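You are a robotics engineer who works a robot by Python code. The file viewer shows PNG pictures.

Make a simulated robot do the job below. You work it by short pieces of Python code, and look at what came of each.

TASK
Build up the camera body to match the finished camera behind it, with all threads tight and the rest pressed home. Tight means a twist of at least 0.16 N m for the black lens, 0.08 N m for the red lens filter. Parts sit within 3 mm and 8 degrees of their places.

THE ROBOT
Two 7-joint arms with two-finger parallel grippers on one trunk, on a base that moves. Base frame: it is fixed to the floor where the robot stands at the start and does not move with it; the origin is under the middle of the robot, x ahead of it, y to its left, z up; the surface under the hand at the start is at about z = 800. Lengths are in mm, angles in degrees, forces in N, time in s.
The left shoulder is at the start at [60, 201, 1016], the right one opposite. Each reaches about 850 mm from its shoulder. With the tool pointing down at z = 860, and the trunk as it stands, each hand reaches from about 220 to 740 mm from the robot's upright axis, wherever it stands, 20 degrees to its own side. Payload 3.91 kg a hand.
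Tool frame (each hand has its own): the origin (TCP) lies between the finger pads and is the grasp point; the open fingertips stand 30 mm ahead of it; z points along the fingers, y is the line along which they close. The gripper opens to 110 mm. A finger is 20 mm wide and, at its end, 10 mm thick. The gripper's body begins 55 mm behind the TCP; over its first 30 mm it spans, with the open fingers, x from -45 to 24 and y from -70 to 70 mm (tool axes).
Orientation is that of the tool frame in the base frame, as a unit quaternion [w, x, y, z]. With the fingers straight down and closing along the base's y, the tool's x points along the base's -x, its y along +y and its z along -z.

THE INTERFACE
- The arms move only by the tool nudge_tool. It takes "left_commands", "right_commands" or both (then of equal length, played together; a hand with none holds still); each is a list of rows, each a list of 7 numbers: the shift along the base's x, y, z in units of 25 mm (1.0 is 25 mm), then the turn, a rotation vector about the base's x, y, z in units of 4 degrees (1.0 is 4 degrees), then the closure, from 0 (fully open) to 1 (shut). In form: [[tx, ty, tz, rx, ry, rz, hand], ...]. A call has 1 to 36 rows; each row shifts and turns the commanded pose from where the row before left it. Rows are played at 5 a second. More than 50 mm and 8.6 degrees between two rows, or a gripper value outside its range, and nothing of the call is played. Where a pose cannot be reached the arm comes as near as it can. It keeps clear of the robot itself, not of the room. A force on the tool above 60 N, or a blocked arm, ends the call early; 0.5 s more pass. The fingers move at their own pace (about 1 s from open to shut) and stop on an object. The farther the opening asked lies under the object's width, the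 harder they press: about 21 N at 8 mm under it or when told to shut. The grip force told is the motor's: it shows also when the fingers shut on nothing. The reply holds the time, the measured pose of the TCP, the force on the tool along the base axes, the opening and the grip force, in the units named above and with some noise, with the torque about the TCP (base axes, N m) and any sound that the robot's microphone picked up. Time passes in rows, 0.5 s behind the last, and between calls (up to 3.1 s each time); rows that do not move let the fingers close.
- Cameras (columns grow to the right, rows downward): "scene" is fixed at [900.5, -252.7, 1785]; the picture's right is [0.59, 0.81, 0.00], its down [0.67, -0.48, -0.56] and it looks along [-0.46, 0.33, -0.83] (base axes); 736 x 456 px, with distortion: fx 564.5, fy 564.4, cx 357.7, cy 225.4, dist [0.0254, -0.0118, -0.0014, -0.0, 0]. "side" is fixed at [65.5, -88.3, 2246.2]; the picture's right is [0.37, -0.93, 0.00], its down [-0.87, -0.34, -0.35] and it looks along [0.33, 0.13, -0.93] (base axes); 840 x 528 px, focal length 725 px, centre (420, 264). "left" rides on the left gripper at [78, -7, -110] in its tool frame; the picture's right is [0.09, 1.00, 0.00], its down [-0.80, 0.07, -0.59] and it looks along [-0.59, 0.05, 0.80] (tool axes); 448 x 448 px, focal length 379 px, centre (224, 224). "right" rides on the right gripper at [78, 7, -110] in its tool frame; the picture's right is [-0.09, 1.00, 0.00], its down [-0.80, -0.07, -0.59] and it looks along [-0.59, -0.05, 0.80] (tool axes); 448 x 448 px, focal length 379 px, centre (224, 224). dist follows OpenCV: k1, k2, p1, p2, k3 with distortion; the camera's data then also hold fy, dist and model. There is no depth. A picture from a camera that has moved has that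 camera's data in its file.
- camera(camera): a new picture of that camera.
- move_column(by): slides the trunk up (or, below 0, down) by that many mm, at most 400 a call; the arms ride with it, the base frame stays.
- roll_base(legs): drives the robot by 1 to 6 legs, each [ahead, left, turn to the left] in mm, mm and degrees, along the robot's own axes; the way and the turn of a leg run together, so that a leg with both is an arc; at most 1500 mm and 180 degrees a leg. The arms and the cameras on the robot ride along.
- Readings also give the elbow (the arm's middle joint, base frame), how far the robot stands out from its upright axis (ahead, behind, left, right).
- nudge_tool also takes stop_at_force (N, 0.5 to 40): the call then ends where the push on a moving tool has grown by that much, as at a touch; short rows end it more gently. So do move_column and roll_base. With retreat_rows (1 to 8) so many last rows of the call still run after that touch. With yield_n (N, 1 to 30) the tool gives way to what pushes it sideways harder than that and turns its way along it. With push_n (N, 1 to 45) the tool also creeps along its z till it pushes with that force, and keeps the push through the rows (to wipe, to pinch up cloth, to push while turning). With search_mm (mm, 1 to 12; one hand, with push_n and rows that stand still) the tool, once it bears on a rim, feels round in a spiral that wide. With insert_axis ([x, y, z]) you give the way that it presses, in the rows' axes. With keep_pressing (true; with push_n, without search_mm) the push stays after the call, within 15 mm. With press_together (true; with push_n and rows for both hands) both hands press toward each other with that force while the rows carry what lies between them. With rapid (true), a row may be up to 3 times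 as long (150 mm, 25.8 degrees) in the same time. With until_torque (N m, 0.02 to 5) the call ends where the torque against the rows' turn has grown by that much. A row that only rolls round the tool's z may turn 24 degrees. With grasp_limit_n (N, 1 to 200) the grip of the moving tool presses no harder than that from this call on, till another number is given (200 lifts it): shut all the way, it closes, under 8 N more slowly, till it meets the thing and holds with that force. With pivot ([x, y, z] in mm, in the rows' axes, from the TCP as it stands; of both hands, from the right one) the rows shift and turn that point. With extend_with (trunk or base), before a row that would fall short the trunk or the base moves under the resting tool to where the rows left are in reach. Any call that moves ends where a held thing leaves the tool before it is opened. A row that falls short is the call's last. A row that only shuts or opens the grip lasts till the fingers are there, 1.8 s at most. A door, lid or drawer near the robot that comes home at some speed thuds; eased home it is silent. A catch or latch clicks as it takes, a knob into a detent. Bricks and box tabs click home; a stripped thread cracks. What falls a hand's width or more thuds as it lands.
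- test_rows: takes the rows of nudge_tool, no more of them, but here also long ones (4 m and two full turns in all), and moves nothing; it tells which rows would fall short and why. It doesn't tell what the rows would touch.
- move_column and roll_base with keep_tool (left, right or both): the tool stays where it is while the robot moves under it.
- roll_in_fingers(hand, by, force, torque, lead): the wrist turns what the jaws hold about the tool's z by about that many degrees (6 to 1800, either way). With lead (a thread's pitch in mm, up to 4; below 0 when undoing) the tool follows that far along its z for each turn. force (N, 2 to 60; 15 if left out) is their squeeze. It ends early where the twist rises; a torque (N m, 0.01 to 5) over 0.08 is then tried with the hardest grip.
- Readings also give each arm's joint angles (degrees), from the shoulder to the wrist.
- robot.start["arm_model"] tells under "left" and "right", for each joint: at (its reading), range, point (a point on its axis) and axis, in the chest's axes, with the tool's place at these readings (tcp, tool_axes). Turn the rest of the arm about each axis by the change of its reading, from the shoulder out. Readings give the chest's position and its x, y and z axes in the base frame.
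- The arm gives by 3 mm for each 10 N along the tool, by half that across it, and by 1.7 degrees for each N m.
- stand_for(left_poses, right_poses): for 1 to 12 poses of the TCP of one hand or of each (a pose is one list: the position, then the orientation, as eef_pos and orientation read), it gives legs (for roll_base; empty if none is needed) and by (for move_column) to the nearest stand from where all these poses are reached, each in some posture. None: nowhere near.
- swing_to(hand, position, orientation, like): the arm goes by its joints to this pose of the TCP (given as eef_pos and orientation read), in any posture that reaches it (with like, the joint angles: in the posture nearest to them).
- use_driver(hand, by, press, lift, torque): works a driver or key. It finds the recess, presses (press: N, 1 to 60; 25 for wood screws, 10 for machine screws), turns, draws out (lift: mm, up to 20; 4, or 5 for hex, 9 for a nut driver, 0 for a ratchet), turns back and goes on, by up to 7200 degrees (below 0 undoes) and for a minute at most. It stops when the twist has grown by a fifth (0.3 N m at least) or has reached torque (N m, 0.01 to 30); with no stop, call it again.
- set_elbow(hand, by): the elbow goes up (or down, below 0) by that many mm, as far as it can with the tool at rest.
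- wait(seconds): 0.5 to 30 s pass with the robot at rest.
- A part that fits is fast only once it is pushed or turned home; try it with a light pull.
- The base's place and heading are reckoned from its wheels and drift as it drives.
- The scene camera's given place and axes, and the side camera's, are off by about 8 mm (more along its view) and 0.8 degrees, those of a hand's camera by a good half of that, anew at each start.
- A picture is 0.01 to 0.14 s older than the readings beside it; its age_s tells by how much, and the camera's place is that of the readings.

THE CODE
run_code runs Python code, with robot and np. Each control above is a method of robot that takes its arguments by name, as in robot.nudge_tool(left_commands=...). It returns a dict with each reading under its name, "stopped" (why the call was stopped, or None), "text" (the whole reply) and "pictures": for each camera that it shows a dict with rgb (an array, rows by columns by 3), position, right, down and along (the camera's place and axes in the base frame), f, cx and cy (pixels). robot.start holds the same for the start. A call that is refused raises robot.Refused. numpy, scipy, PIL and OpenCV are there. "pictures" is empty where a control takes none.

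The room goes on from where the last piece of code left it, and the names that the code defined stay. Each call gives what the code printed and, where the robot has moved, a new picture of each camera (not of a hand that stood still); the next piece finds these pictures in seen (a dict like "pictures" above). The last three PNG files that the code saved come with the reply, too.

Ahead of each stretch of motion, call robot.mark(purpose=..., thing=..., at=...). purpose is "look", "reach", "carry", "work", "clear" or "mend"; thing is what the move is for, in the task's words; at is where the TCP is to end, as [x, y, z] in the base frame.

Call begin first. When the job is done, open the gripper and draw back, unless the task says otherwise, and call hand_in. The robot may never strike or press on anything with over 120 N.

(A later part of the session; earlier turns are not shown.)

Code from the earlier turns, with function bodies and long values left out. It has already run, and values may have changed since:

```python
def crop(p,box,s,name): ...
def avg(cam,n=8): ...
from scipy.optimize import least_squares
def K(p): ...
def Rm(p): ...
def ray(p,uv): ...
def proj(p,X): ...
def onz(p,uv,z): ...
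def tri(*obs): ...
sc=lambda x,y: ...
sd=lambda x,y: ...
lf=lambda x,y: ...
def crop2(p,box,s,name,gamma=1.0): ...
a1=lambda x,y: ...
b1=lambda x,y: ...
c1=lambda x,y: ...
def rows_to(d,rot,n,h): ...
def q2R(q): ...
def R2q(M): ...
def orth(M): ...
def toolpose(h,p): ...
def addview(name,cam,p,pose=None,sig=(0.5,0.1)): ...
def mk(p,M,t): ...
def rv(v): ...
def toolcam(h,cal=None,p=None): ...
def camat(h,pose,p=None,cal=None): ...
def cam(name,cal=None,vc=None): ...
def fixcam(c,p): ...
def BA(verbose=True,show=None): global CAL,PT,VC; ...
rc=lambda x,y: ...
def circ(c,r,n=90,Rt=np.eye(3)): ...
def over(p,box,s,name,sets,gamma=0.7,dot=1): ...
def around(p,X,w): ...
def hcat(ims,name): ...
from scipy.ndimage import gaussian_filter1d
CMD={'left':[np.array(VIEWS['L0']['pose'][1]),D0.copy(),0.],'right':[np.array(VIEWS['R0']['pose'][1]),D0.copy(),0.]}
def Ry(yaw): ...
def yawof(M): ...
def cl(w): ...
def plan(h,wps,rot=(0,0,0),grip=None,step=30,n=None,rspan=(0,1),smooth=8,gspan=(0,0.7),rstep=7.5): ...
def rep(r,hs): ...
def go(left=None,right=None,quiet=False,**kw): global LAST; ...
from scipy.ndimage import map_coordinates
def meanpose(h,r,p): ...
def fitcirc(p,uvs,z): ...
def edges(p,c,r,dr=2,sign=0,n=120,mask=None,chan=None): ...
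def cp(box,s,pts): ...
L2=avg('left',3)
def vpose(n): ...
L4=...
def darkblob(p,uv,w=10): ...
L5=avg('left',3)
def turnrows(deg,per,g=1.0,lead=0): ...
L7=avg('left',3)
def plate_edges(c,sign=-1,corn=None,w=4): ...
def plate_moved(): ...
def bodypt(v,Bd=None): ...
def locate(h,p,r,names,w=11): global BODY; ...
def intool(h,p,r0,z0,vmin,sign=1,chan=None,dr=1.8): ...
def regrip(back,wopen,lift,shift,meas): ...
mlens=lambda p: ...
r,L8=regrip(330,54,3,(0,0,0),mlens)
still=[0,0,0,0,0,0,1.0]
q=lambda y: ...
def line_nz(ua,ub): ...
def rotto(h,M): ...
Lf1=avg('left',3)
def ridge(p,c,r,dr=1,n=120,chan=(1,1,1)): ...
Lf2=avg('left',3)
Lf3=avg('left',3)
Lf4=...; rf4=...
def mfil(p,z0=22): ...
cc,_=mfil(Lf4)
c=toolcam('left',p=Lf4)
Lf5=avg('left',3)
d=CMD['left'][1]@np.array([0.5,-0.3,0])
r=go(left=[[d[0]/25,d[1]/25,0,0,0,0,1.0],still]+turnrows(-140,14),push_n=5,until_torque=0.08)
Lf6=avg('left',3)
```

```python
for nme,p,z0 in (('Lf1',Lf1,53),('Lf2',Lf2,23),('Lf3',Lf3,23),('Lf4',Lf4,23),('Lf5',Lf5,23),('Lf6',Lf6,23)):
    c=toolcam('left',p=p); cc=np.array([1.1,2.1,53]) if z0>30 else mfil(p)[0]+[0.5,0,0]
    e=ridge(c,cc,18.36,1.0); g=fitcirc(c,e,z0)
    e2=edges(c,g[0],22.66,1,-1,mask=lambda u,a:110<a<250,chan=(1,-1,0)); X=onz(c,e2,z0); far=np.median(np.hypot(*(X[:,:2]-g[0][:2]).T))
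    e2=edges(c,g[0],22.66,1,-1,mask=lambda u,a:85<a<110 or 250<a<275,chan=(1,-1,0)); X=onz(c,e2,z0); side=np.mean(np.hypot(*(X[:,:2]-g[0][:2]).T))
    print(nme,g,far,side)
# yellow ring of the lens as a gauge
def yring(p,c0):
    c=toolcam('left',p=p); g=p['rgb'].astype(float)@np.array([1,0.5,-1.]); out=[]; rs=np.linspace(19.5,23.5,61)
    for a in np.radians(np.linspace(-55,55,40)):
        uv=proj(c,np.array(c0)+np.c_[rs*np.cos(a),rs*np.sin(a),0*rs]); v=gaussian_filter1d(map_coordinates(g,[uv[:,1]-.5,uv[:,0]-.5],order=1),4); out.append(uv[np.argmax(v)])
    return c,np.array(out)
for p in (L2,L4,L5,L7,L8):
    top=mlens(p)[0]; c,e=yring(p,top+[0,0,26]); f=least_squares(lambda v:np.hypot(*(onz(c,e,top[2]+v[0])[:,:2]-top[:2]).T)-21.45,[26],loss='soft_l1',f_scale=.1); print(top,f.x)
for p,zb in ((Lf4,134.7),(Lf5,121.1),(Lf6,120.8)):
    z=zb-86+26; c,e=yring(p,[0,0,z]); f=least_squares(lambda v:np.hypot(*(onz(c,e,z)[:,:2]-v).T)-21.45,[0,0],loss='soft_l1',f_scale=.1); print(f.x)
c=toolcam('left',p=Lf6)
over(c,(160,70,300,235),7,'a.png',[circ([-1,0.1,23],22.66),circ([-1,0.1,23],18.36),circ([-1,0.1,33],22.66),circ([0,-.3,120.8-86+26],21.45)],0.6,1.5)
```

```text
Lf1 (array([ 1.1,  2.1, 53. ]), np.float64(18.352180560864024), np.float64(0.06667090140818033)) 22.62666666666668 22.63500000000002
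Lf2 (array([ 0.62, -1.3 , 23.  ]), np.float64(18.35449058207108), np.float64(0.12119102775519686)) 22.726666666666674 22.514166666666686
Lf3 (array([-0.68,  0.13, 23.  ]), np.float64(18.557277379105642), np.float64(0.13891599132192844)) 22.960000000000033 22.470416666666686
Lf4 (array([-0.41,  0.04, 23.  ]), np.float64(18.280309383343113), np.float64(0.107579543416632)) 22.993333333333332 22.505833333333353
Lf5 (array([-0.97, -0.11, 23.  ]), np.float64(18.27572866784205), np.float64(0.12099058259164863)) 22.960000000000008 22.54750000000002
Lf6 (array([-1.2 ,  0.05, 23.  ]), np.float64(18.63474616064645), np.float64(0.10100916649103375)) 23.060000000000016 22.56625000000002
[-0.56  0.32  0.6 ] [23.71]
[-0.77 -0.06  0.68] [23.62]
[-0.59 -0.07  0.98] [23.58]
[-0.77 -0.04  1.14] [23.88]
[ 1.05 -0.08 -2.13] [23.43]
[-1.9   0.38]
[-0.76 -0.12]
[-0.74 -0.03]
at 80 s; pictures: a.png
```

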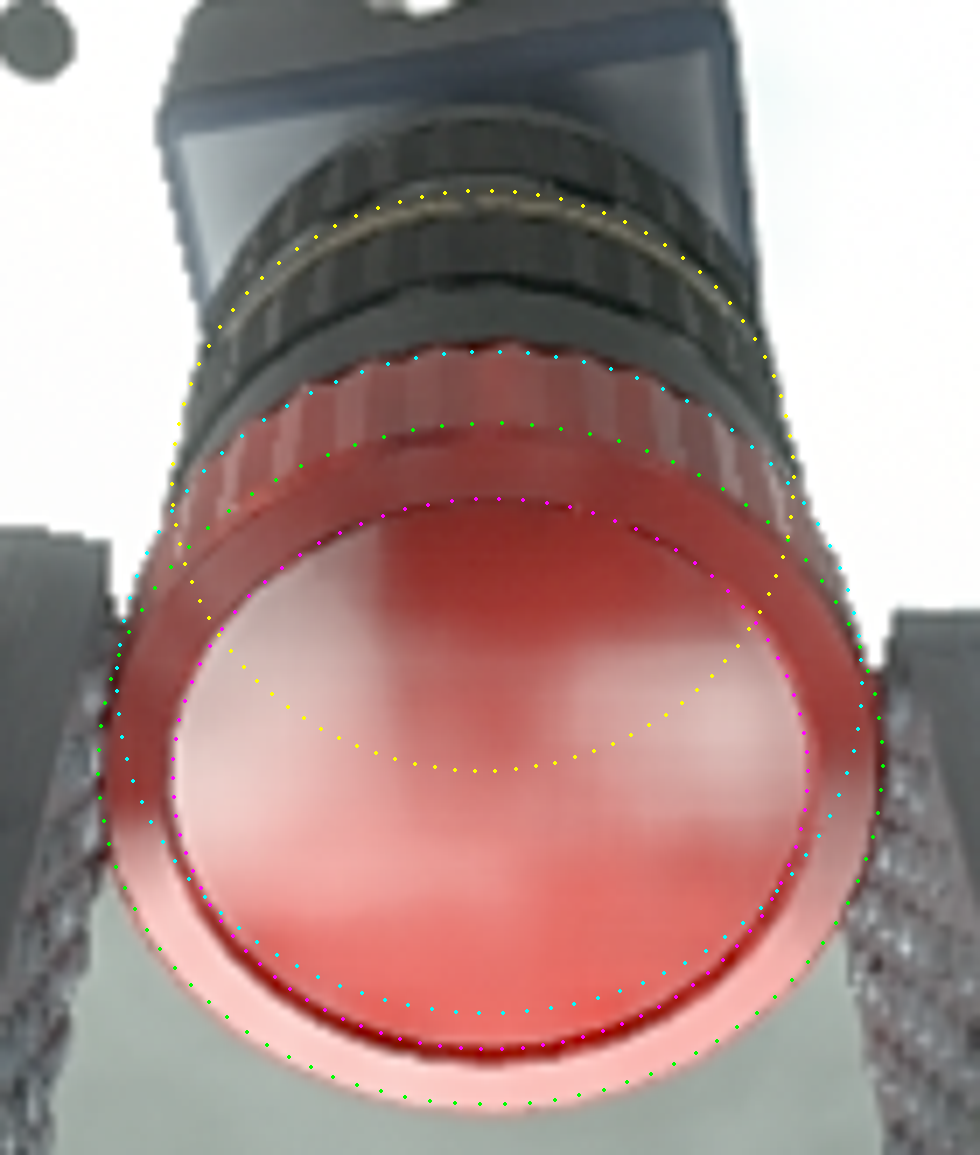

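```python
r=go(left=turnrows(-185,14),push_n=5,until_torque=0.08)
Lf7=avg('left',3); print(mfil(Lf7)); locate('left',Lf7,r,['hR','hL','hF'])
crop2(Lf7,(160,70,300,235),5,'a.png',0.6)
```

```text
t 82.9 stopped None
  left [414.7, 290.3, 930.1] cmd [415.2  290.1  927.82] yaw 179.8 z [-0.23  0.  ] F [-1.7, 2.1, 5.8] T [0.03, 0.05, 0.03] w 43.6 21.3 q [33.2, 21.1, 27.3, 127.5, -47.7, 41.6, -149.1]
   left joints allow a turn about the tool's z of : [30.0, -360.0]
(array([-1.97,  0.15, 23.9 ]), np.float64(0.07640446095140163))
body [414.92 291.02   0.79  -0.46] pose [414.74 290.67 930.18] body-TCP [   0.18    0.35 -120.11] in tool [  0.7   -0.37 120.11]
at 83 s; pictures: scene, left, side, a.png
```

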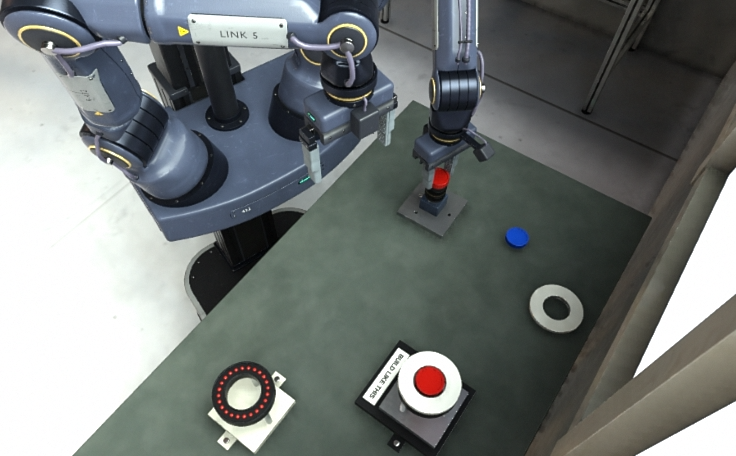

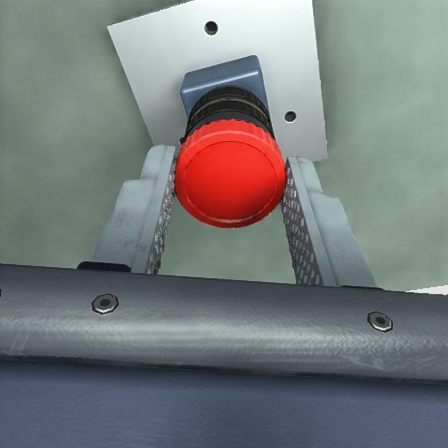

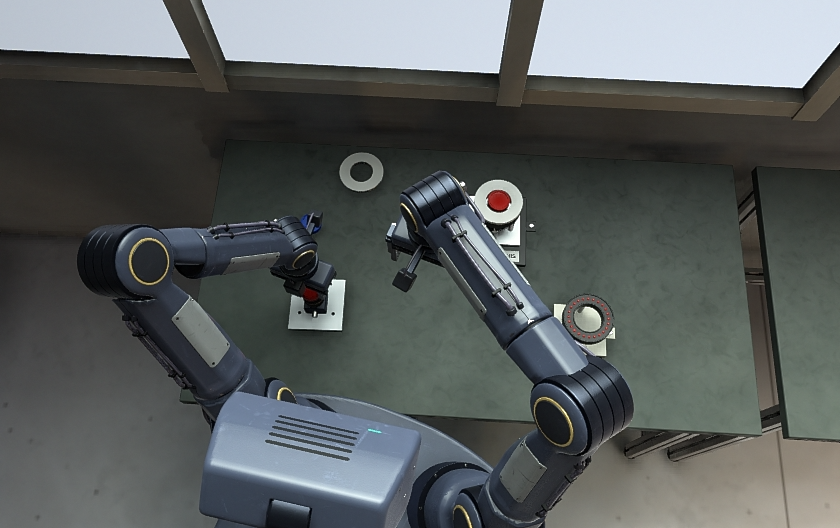

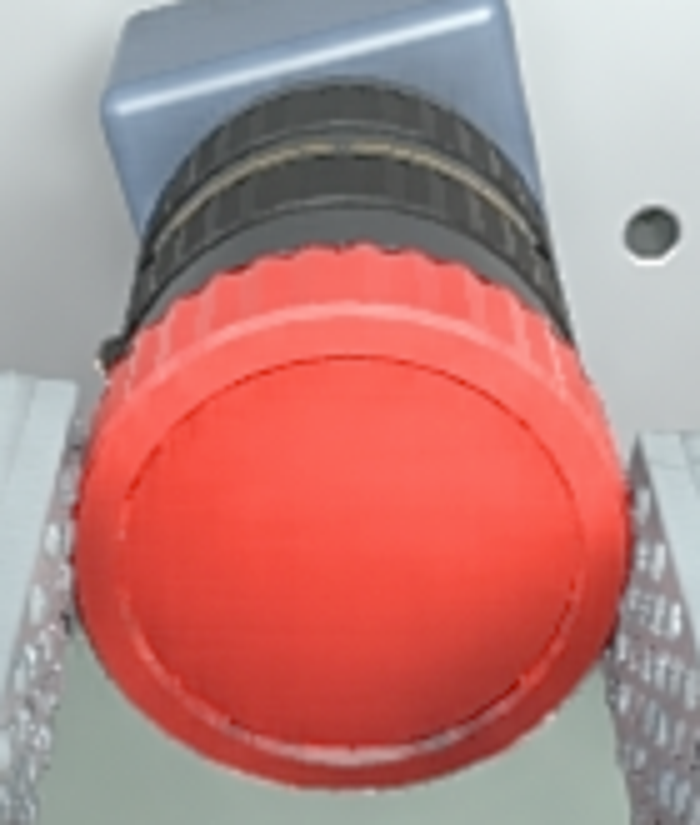

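```python
def regrip2(back,wopen,lift,depth):
    g=cl(wopen); tr=turnrows(back,23.5,g)
    r=go(left=[[0,0,lift/25,0,0,0,1.0],[0,0,0,0,0,0,g]]+tr)
    p=avg('left',2); print('open',mfil(p)); d=locate('left',p,r,['hR','hL','hF'])
    d=np.zeros(3) if d is None else d+[0,0,depth]
    if np.linalg.norm(d)>4: d*=0
    r=go(left=[[*(d/25),0,0,0,g],still],grasp_limit_n=13)
    p=avg('left',2); print('gripped',mfil(p)); locate('left',p,r,['hR','hL','hF']); return r,p
r,Lg=regrip2(325,56,2.2,120.0)
r=go(left=turnrows(-325,12),push_n=4,until_torque=0.07)
Lh=avg('left',3); print(mfil(Lh)); locate('left',Lh,r,['hR','hL','hF'])
hcat([crop2(p,(160,70,300,235),5,'a.png',0.6) for p in (Lg,Lh)],'a.png')
```

```text
t 87.0 stopped None
  left [412.8, 290.0, 931.5] cmd [415.2  290.1  930.02] yaw 145.3 z [-0.11  0.03] F [0.2, 0.7, -0.3] T [-0.03, 0.03, 0.03] w 56.5 0.0 q [-25.5, 23.6, -40.7, 127.8, -9.2, 30.0, 140.8]
   left joints allow a turn about the tool's z of : [350.0, -80.0]
open (array([-0.27, -0.95, 23.96]), np.float64(0.026882484302518606))
body [414.41 290.65   1.82  -0.52] pose [412.69 290.32 930.99] body-TCP [   1.72    0.32 -120.98] in tool [  1.54  -1.45 120.97]
t 88.1 stopped None
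  left [416.7, 291.1, 931.8] cmd [416.92 290.42 929.04] yaw 145.2 z [-0.47  0.03] F [-0.9, -0.3, 0.2] T [0.04, -0.02, 0.01] w 44.0 11.6 q [-25.0, 24.0, -40.3, 127.2, -8.9, 30.3, 140.4]
   left joints allow a turn about the tool's z of : [350.0, -80.0]
gripped (array([-2.46,  0.09, 23.45]), np.float64(0.056571556310178295))
body [416.04 291.04   1.72   0.26] pose [416.48 290.55 930.82] body-TCP [  -0.44    0.49 -120.03] in tool [  0.17  -0.65 120.03]
t 94.2 stopped None
  left [416.6, 290.6, 930.6] cmd [416.92 290.42 929.04] yaw 179.8 z [-0.12 -0.23] F [1.0, -1.1, 5.6] T [0.02, -0.01, 0.0] w 43.9 12.0 q [32.4, 21.1, 26.0, 127.3, -47.4, 40.9, -149.9]
   left joints allow a turn about the tool's z of : [30.0, -360.0]
(array([-2.3 ,  0.12, 23.08]), np.float64(0.05775675482976794))
body [415.34 291.01   0.55   0.42] pose [415.91 291.05 930.07] body-TCP [  -0.57   -0.04 -119.12] in tool [ -0.43  -0.35 119.12]
at 94 s; pictures: scene, side, a.png
```

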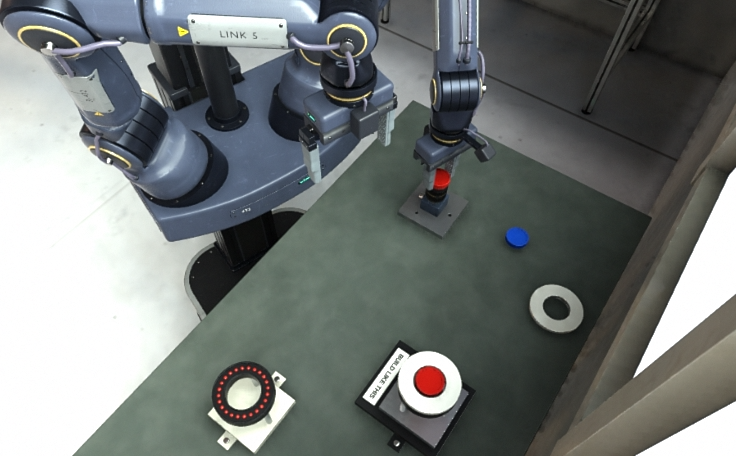

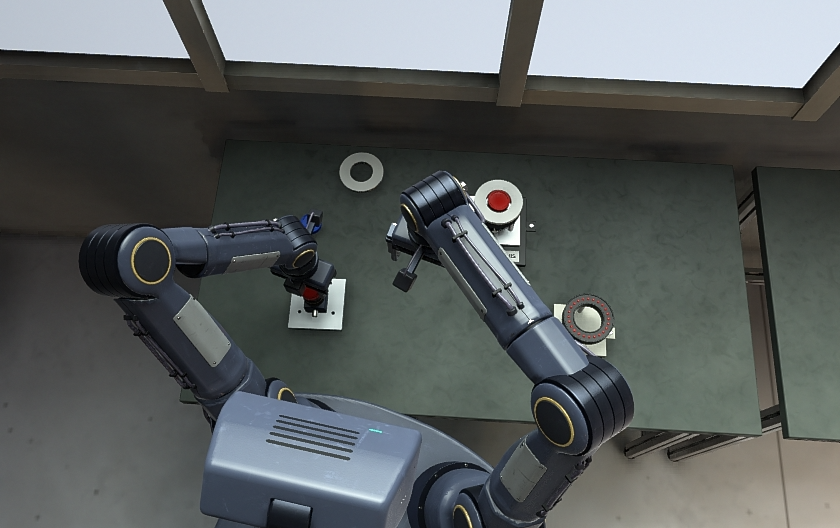

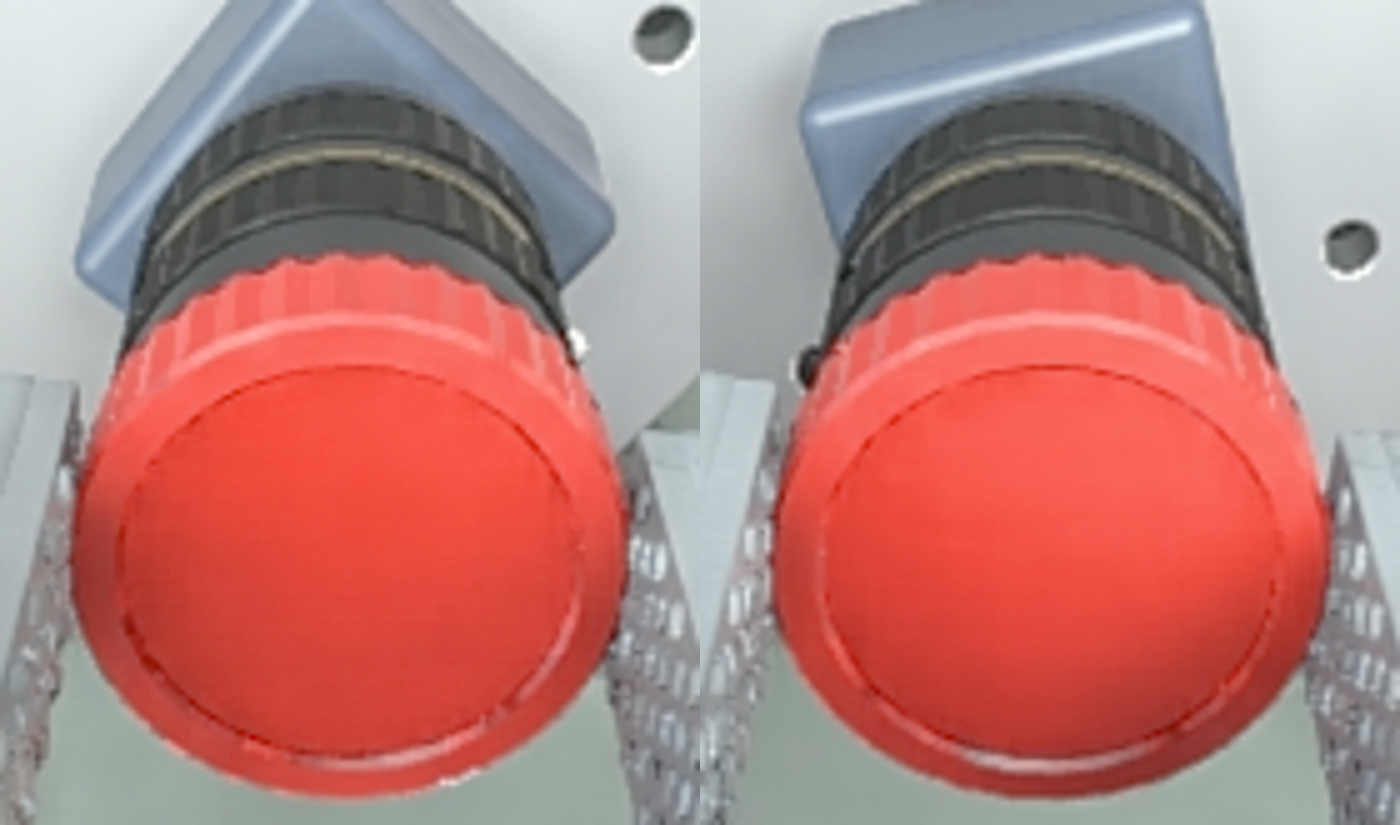

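```python
for k,dep in enumerate((119.4,118.7)):
    r,Lg=regrip2(325,56,1.5,dep)
    r=go(left=turnrows(-325,10),push_n=4,until_torque=0.07)
    Lh=avg('left',3); print(mfil(Lh)); locate('left',Lh,r,['hR','hL','hF'])
    if r['stopped'] or abs(r['left_ft_torque'][2])>0.07: break
hcat([crop2(p,(160,70,300,235),5,'a.png',0.6) for p in (Lg,Lh)],'a.png')
```

```text
t 98.3 stopped None
  left [416.4, 291.5, 930.2] cmd [416.92 290.42 930.54] yaw 145.3 z [0.03 0.11] F [0.2, 0.1, -0.4] T [0.01, 0.01, -0.03] w 55.8 0.0 q [-27.2, 24.8, -43.1, 127.5, -6.0, 29.3, 137.7]
   left joints allow a turn about the tool's z of : [350.0, -80.0]
open (array([-1.94,  0.29, 22.41]), np.float64(0.0507493497554421))
body [415.98 291.78   1.14   0.11] pose [416.29 290.94 930.38] body-TCP [  -0.31    0.84 -119.74] in tool [ -0.73  -0.45 119.74]
t 99.3 stopped None
  left [414.9, 292.7, 930.6] cmd [416.61 291.26 930.2 ] yaw 144.8 z [ 0.11 -0.03] F [1.3, -1.1, -0.5] T [-0.02, -0.04, -0.05] w 44.1 10.8 q [-26.7, 24.7, -42.9, 127.5, -6.0, 29.3, 137.2]
   left joints allow a turn about the tool's z of : [350.0, -80.0]
gripped (array([-1.72,  0.14, 23.61]), np.float64(0.050513473024167865))
body [416.08 292.22   0.85   0.36] pose [415.35 292.21 930.34] body-TCP [   0.73    0.01 -119.44] in tool [  0.38  -0.36 119.45]
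t 106.4 stopped None
  left [416.2, 292.2, 929.5] cmd [416.61 291.26 930.2 ] yaw 179.8 z [-0.23 -0.23] F [1.0, 0.6, 2.7] T [-0.01, -0.05, 0.02] w 44.1 10.8 q [31.7, 21.1, 25.0, 127.4, -47.1, 40.7, -150.3]
   left joints allow a turn about the tool's z of : [30.0, -360.0]
(array([-1.68,  0.18, 23.71]), np.float64(0.06021688851064155))
body [416.24 291.27   0.38   0.43] pose [415.92 291.25 929.92] body-TCP [   0.33    0.02 -118.97] in tool [  0.74  -0.44 118.96]
t 110.2 stopped None
  left [416.5, 291.9, 930.0] cmd [416.61 291.26 931.7 ] yaw 145.3 z [-0.22  0.07] F [0.3, -0.5, -0.4] T [-0.02, -0.03, -0.03] w 56.0 0.1 q [-27.9, 25.4, -44.3, 127.3, -4.4, 29.5, 136.2]
   left joints allow a turn about the tool's z of : [350.0, -80.0]
open (array([-1.39, -0.18, 22.94]), np.float64(0.046959138371736486))
body [415.9  291.6    0.89   0.09] pose [415.91 290.94 929.83] body-TCP [  -0.01    0.66 -119.21] in tool [  0.17  -0.84 119.21]
t 111.9 stopped None
  left [415.9, 292.6, 929.6] cmd [416.61 291.92 931.19] yaw 145.0 z [-0.36 -0.01] F [0.6, -1.2, 0.7] T [-0.01, -0.04, -0.03] w 43.6 12.0 q [-27.6, 25.4, -44.2, 127.4, -4.5, 29.5, 135.9]
   left joints allow a turn about the tool's z of : [350.0, -80.0]
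gripped (array([-0.97,  0.09, 23.51]), np.float64(0.043768640308504914))
body [416.11 291.13   0.68   0.17] pose [415.35 291.6  929.41] body-TCP [   0.76   -0.46 -118.7 ] in tool [  1.55  -0.6  118.69]
t 114.6 stopped stopped in row 11 (left hand): the torque grew by the amount asked; the commanded pose is now the measured one
  left [414.6, 293.2, 929.2] cmd [416.61 291.92 931.19] yaw 53.0 z [0.1  0.05] F [-2.3, 0.1, 0.2] T [-0.01, -0.05, -0.05] w 43.6 12.3 q [-8.9, 20.5, -21.8, 127.7, -24.1, 31.1, 61.9]
   left joints allow a turn about the tool's z of : [260.0, -180.0]
   stopped in row 11 (left hand) : the torque grew by the amount asked; the commanded pose is now the measured one
(array([-1.16,  0.16, 23.34]), np.float64(0.05290591546324208))
body [414.57 291.88   3.27  -0.01] pose [414.85 292.63 929.27] body-TCP [  -0.28   -0.75 -118.76] in tool [  1.    -0.07 118.76]
at 115 s; pictures: scene, left, side, a.png
```

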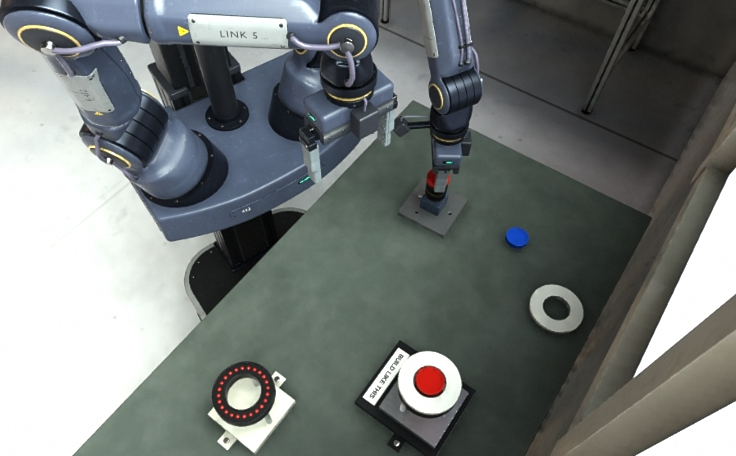

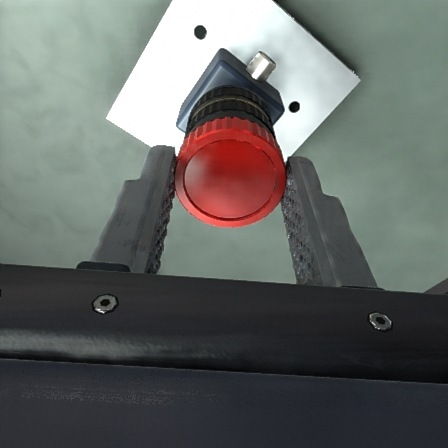

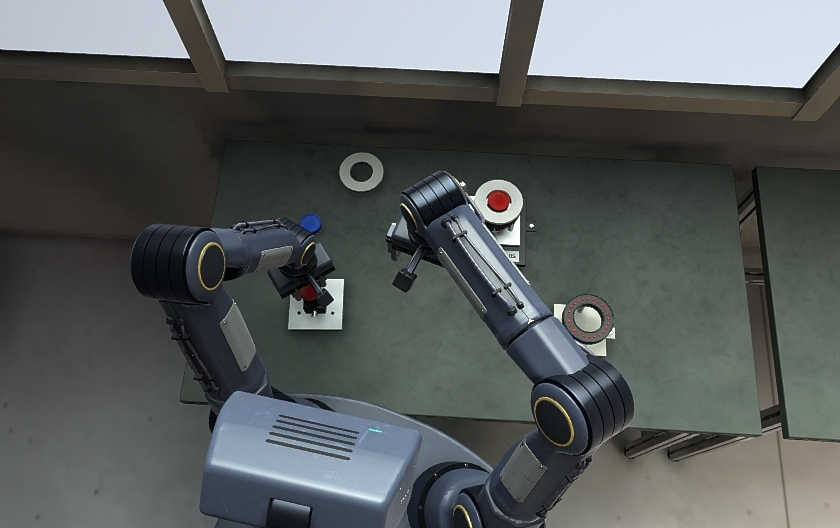

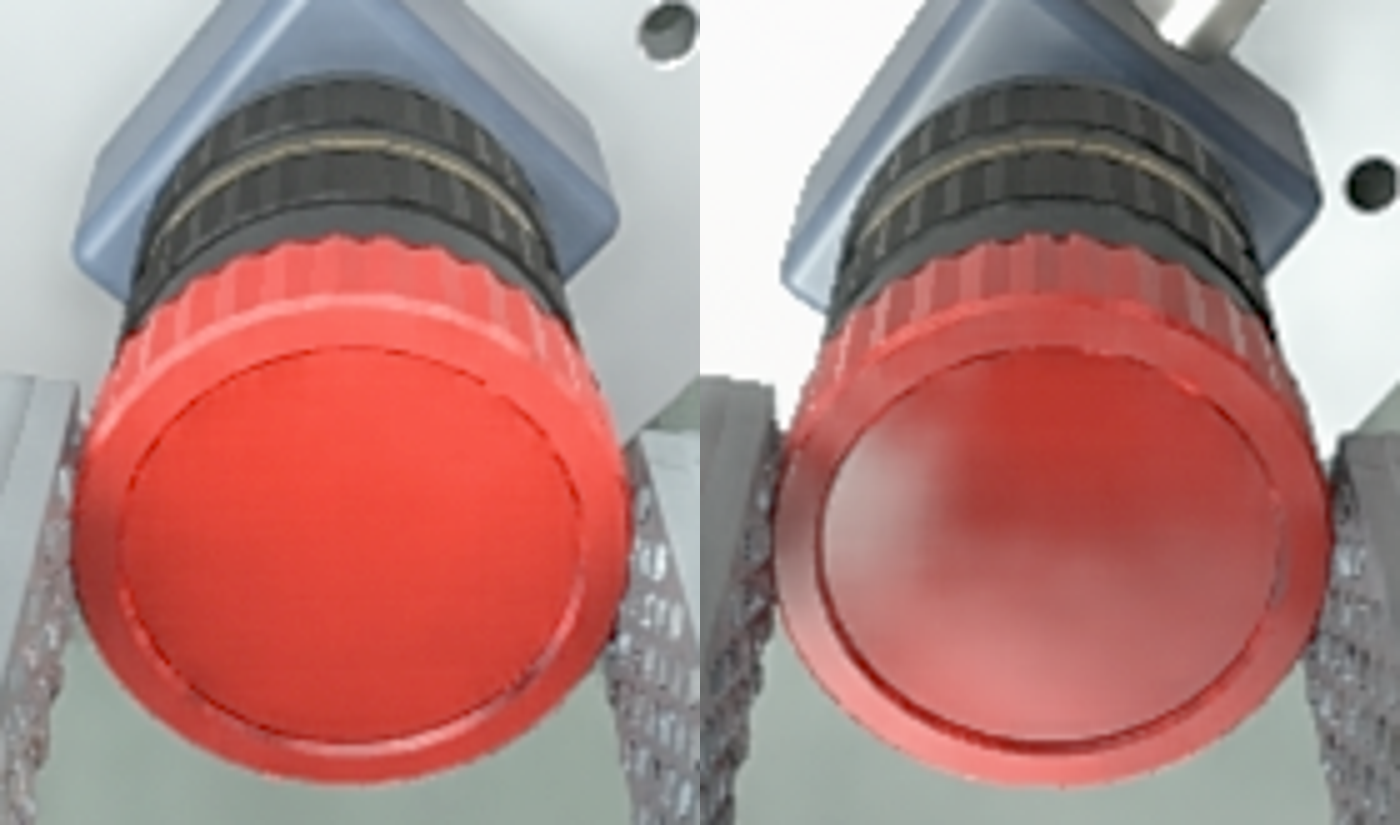

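```python
r=go(left=[still]*3+turnrows(-5,1)+[still],push_n=5)
Lh2=avg('left',3); locate('left',Lh2,r,['hR','hL','hF'])
hcat([crop2(p,(160,70,300,235),5,'a.png',0.6) for p in (Lh,Lh2)],'a.png')
```

```text
t 116.7 stopped None
  left [414.4, 292.4, 928.3] cmd [416.61 291.92 931.19] yaw 48.1 z [-0.05  0.1 ] F [-0.5, 1.7, 6.2] T [-0.01, 0.01, 0.1] w 43.5 12.5 q [-8.0, 20.6, -20.7, 127.5, -24.8, 31.5, 57.8]
   left joints allow a turn about the tool's z of : [260.0, -180.0]
body [414.87 291.62   2.85  -0.23] pose [415.28 292.39 928.65] body-TCP [  -0.41   -0.76 -118.35] in tool [  0.95  -0.44 118.35]
at 117 s; pictures: scene, left, side, a.png
```

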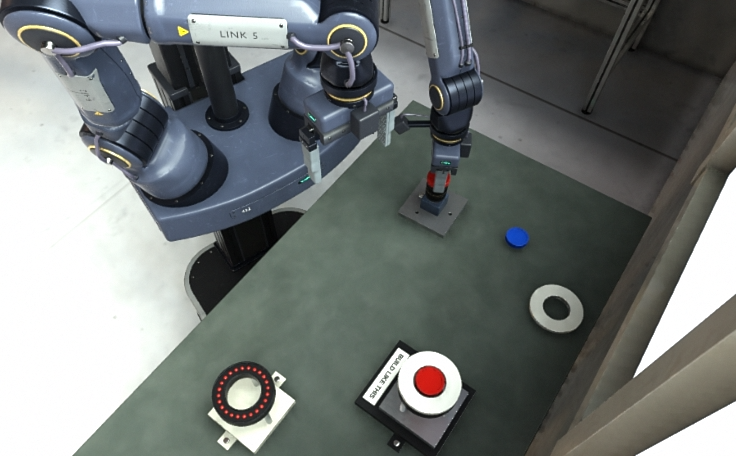

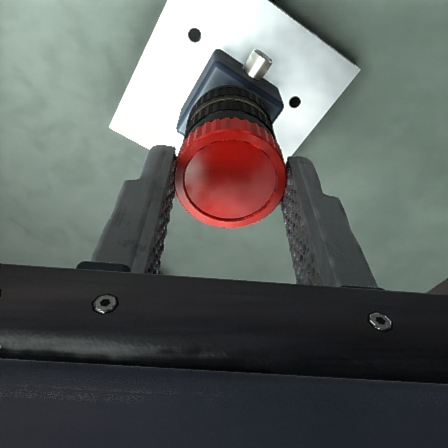

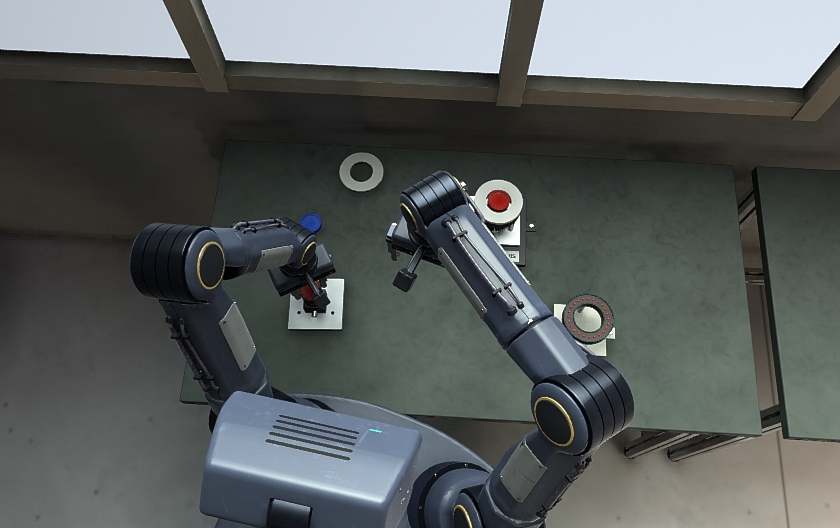

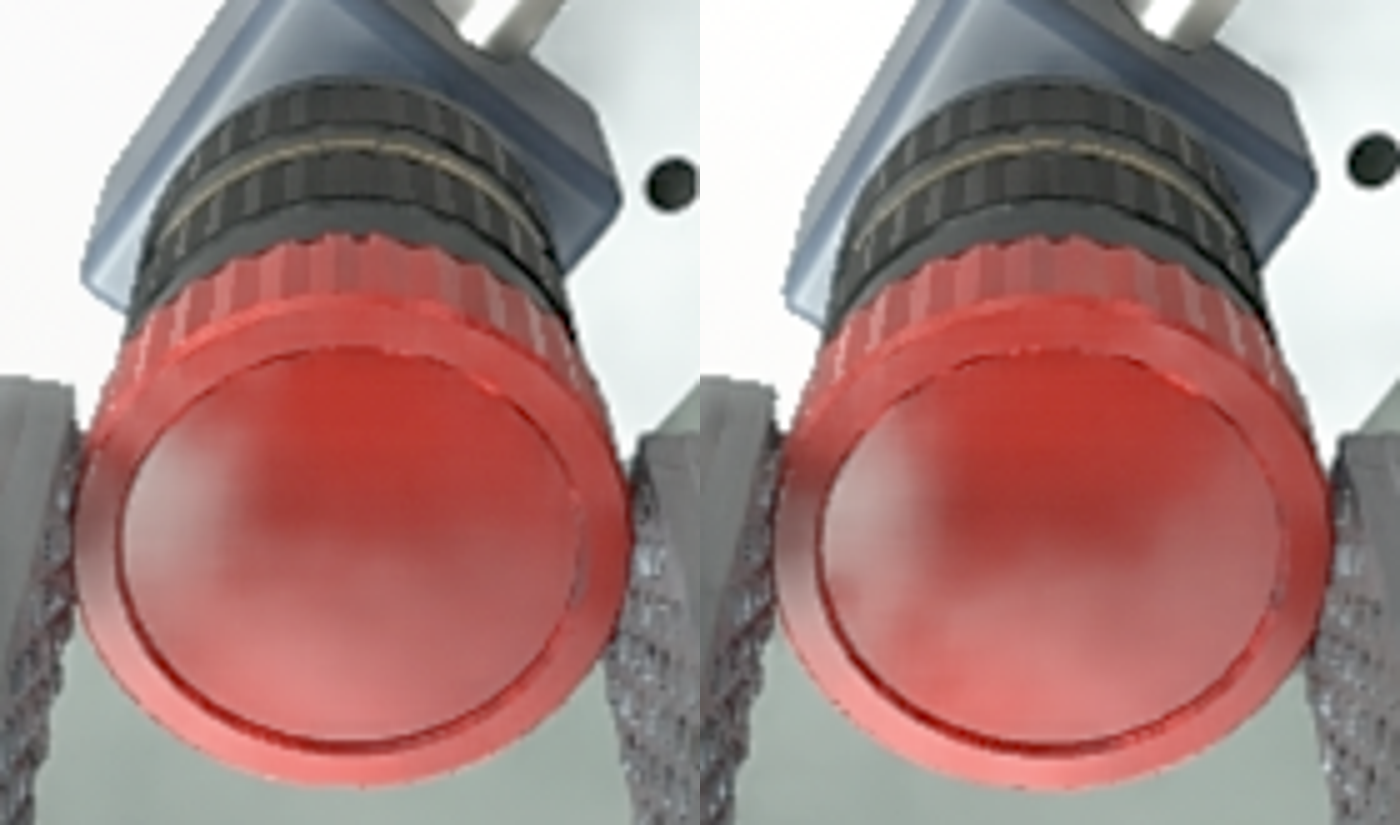

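```python
r=go(left=turnrows(-3,1),push_n=5)
r2=robot.wait(seconds=0.5); rep(r2,['left'])
Lh3=avg('left',3); locate('left',Lh3,r2,['hR','hL','hF'])
hcat([crop2(p,(160,70,300,235),5,'a.png',0.6) for p in (Lh2,Lh3)],'a.png')
```

```text
t 117.5 stopped None
  left [414.5, 292.2, 928.2] cmd [416.61 291.92 931.19] yaw 45.5 z [-0.15  0.06] F [-2.2, 0.8, 5.5] T [0.04, 0.05, 0.13] w 43.6 11.4 q [-7.5, 20.7, -20.1, 127.3, -25.0, 31.7, 55.7]
   left joints allow a turn about the tool's z of : [250.0, -190.0]
t 118.0 stopped None
  left [414.5, 292.3, 928.2] cmd [416.61 291.92 931.19] yaw 45.0 z [0. 0.] F [-1.3, 0.6, 2.5] T [0.09, 0.09, 0.15] w 43.5 12.0 q [-7.2, 20.5, -19.9, 127.5, -25.0, 31.5, 55.0]
   left_mean force : [-1.75, 0.87, 4.05]
   right_mean force : [0.16, 0.1, 0.28]
body [414.04 291.03   2.42  -0.27] pose [414.52 291.84 928.38] body-TCP [  -0.48   -0.81 -118.12] in tool [  0.89  -0.16 118.12]
at 118 s; pictures: scene, side, a.png
```

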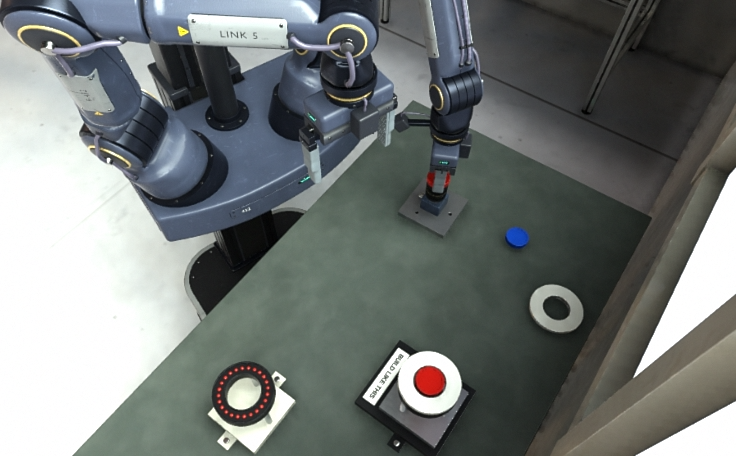

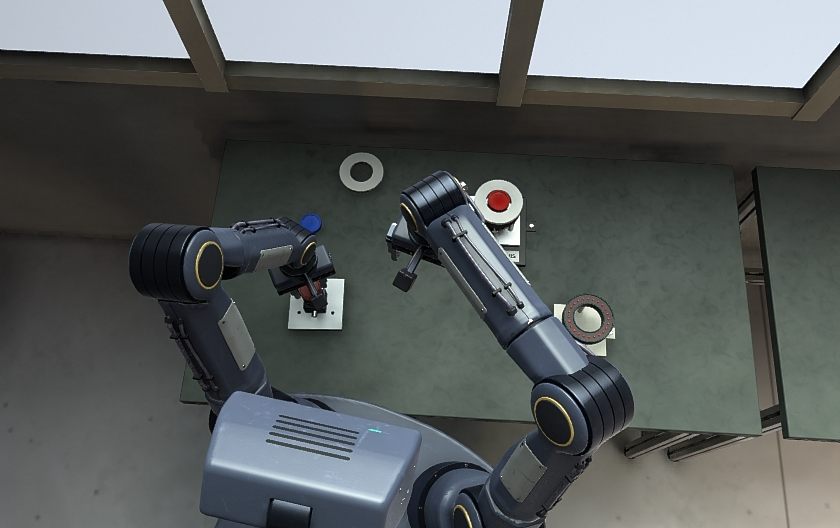

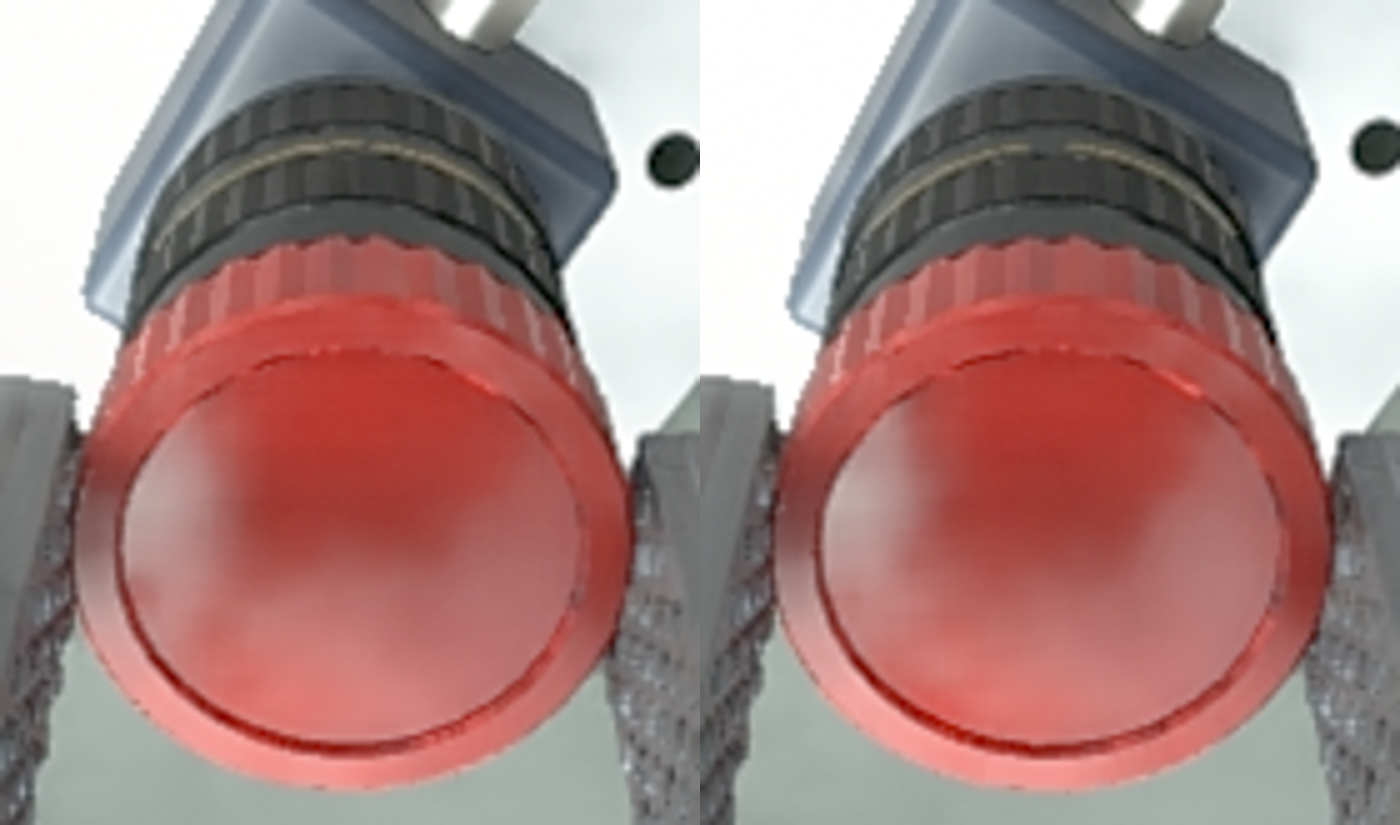

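```python
CMD['left'][1],CMD['left'][0]=meanpose('left',r2,Lh3)
robot.mark(purpose='clear',thing='red lens filter',at=[425,545,975])
r=go(left=[[0,0,1.2/25,0,0,0,cl(66)]],grasp_limit_n=200)
if r['left_gripper_width']>58:
    Li=avg('left',3); locate('left',Li,r,['hR','hL','hF']); print(mfil(Li))
    r=go(left=plan('left',[(414.5,293,965),(425,545,975)],rotto('left',Ry(18.3)),0.0,step=40,rspan=(0.15,1),smooth=10))
    robot.mark(purpose='reach',thing='ring light',at=[562.5,-234,908])
    rows=plan('right',[(558,-222,985),(562.5,-233.5,950)],rotto('right',Ry(78.3)),0.0,step=40)
    print(robot.test_rows(right_commands=rows)['text'])
    r=go(right=rows); rr1=r; R1=avg('right',4)
    crop2(R1,(60,0,400,280),3.5,'a.png',0.7)
```

```text
t 118.9 stopped None
  left [414.7, 292.3, 927.8] cmd [414.52 291.84 929.58] yaw 45.0 z [-0.06 -0.15] F [-0.4, 0.0, 0.3] T [0.0, 0.0, -0.04] w 65.6 0.0 q [-7.1, 20.5, -19.9, 127.5, -25.0, 31.5, 54.9]
   left joints allow a turn about the tool's z of : [250.0, -190.0]
body [413.83 291.08   2.37  -0.63] pose [414.69 291.85 927.99] body-TCP [  -0.86   -0.77 -118.09] in tool [  0.92   0.21 118.1 ]
(array([-0.27,  0.41, 21.86]), np.float64(0.057663116258332536))
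t 121.8 stopped None
  left [426.4, 545.6, 976.0] cmd [425. 545. 975.] yaw 18.3 z [ 0.26 -0.19] F [0.1, 0.7, -0.8] T [0.02, 0.0, -0.01] w 109.9 0.1 q [28.0, 20.3, -19.3, 95.2, -9.0, 51.2, -22.4]
   left joints allow a turn about the tool's z of : [160.0, -250.0]
every row is in reach
t 124.9 stopped None
  right [561.5, -234.2, 947.0] cmd [ 562.5 -233.5  950. ] yaw 78.2 z [-0.02 -0.16] F [-0.2, -0.2, 0.8] T [0.01, -0.01, 0.03] w 110.0 0.0 q [15.9, 35.4, 15.6, 96.9, -37.1, 53.7, -57.6]
   right joints allow a turn about the tool's z of : [300.0, -130.0]
at 125 s; pictures: scene, right, left, side, a.png
```

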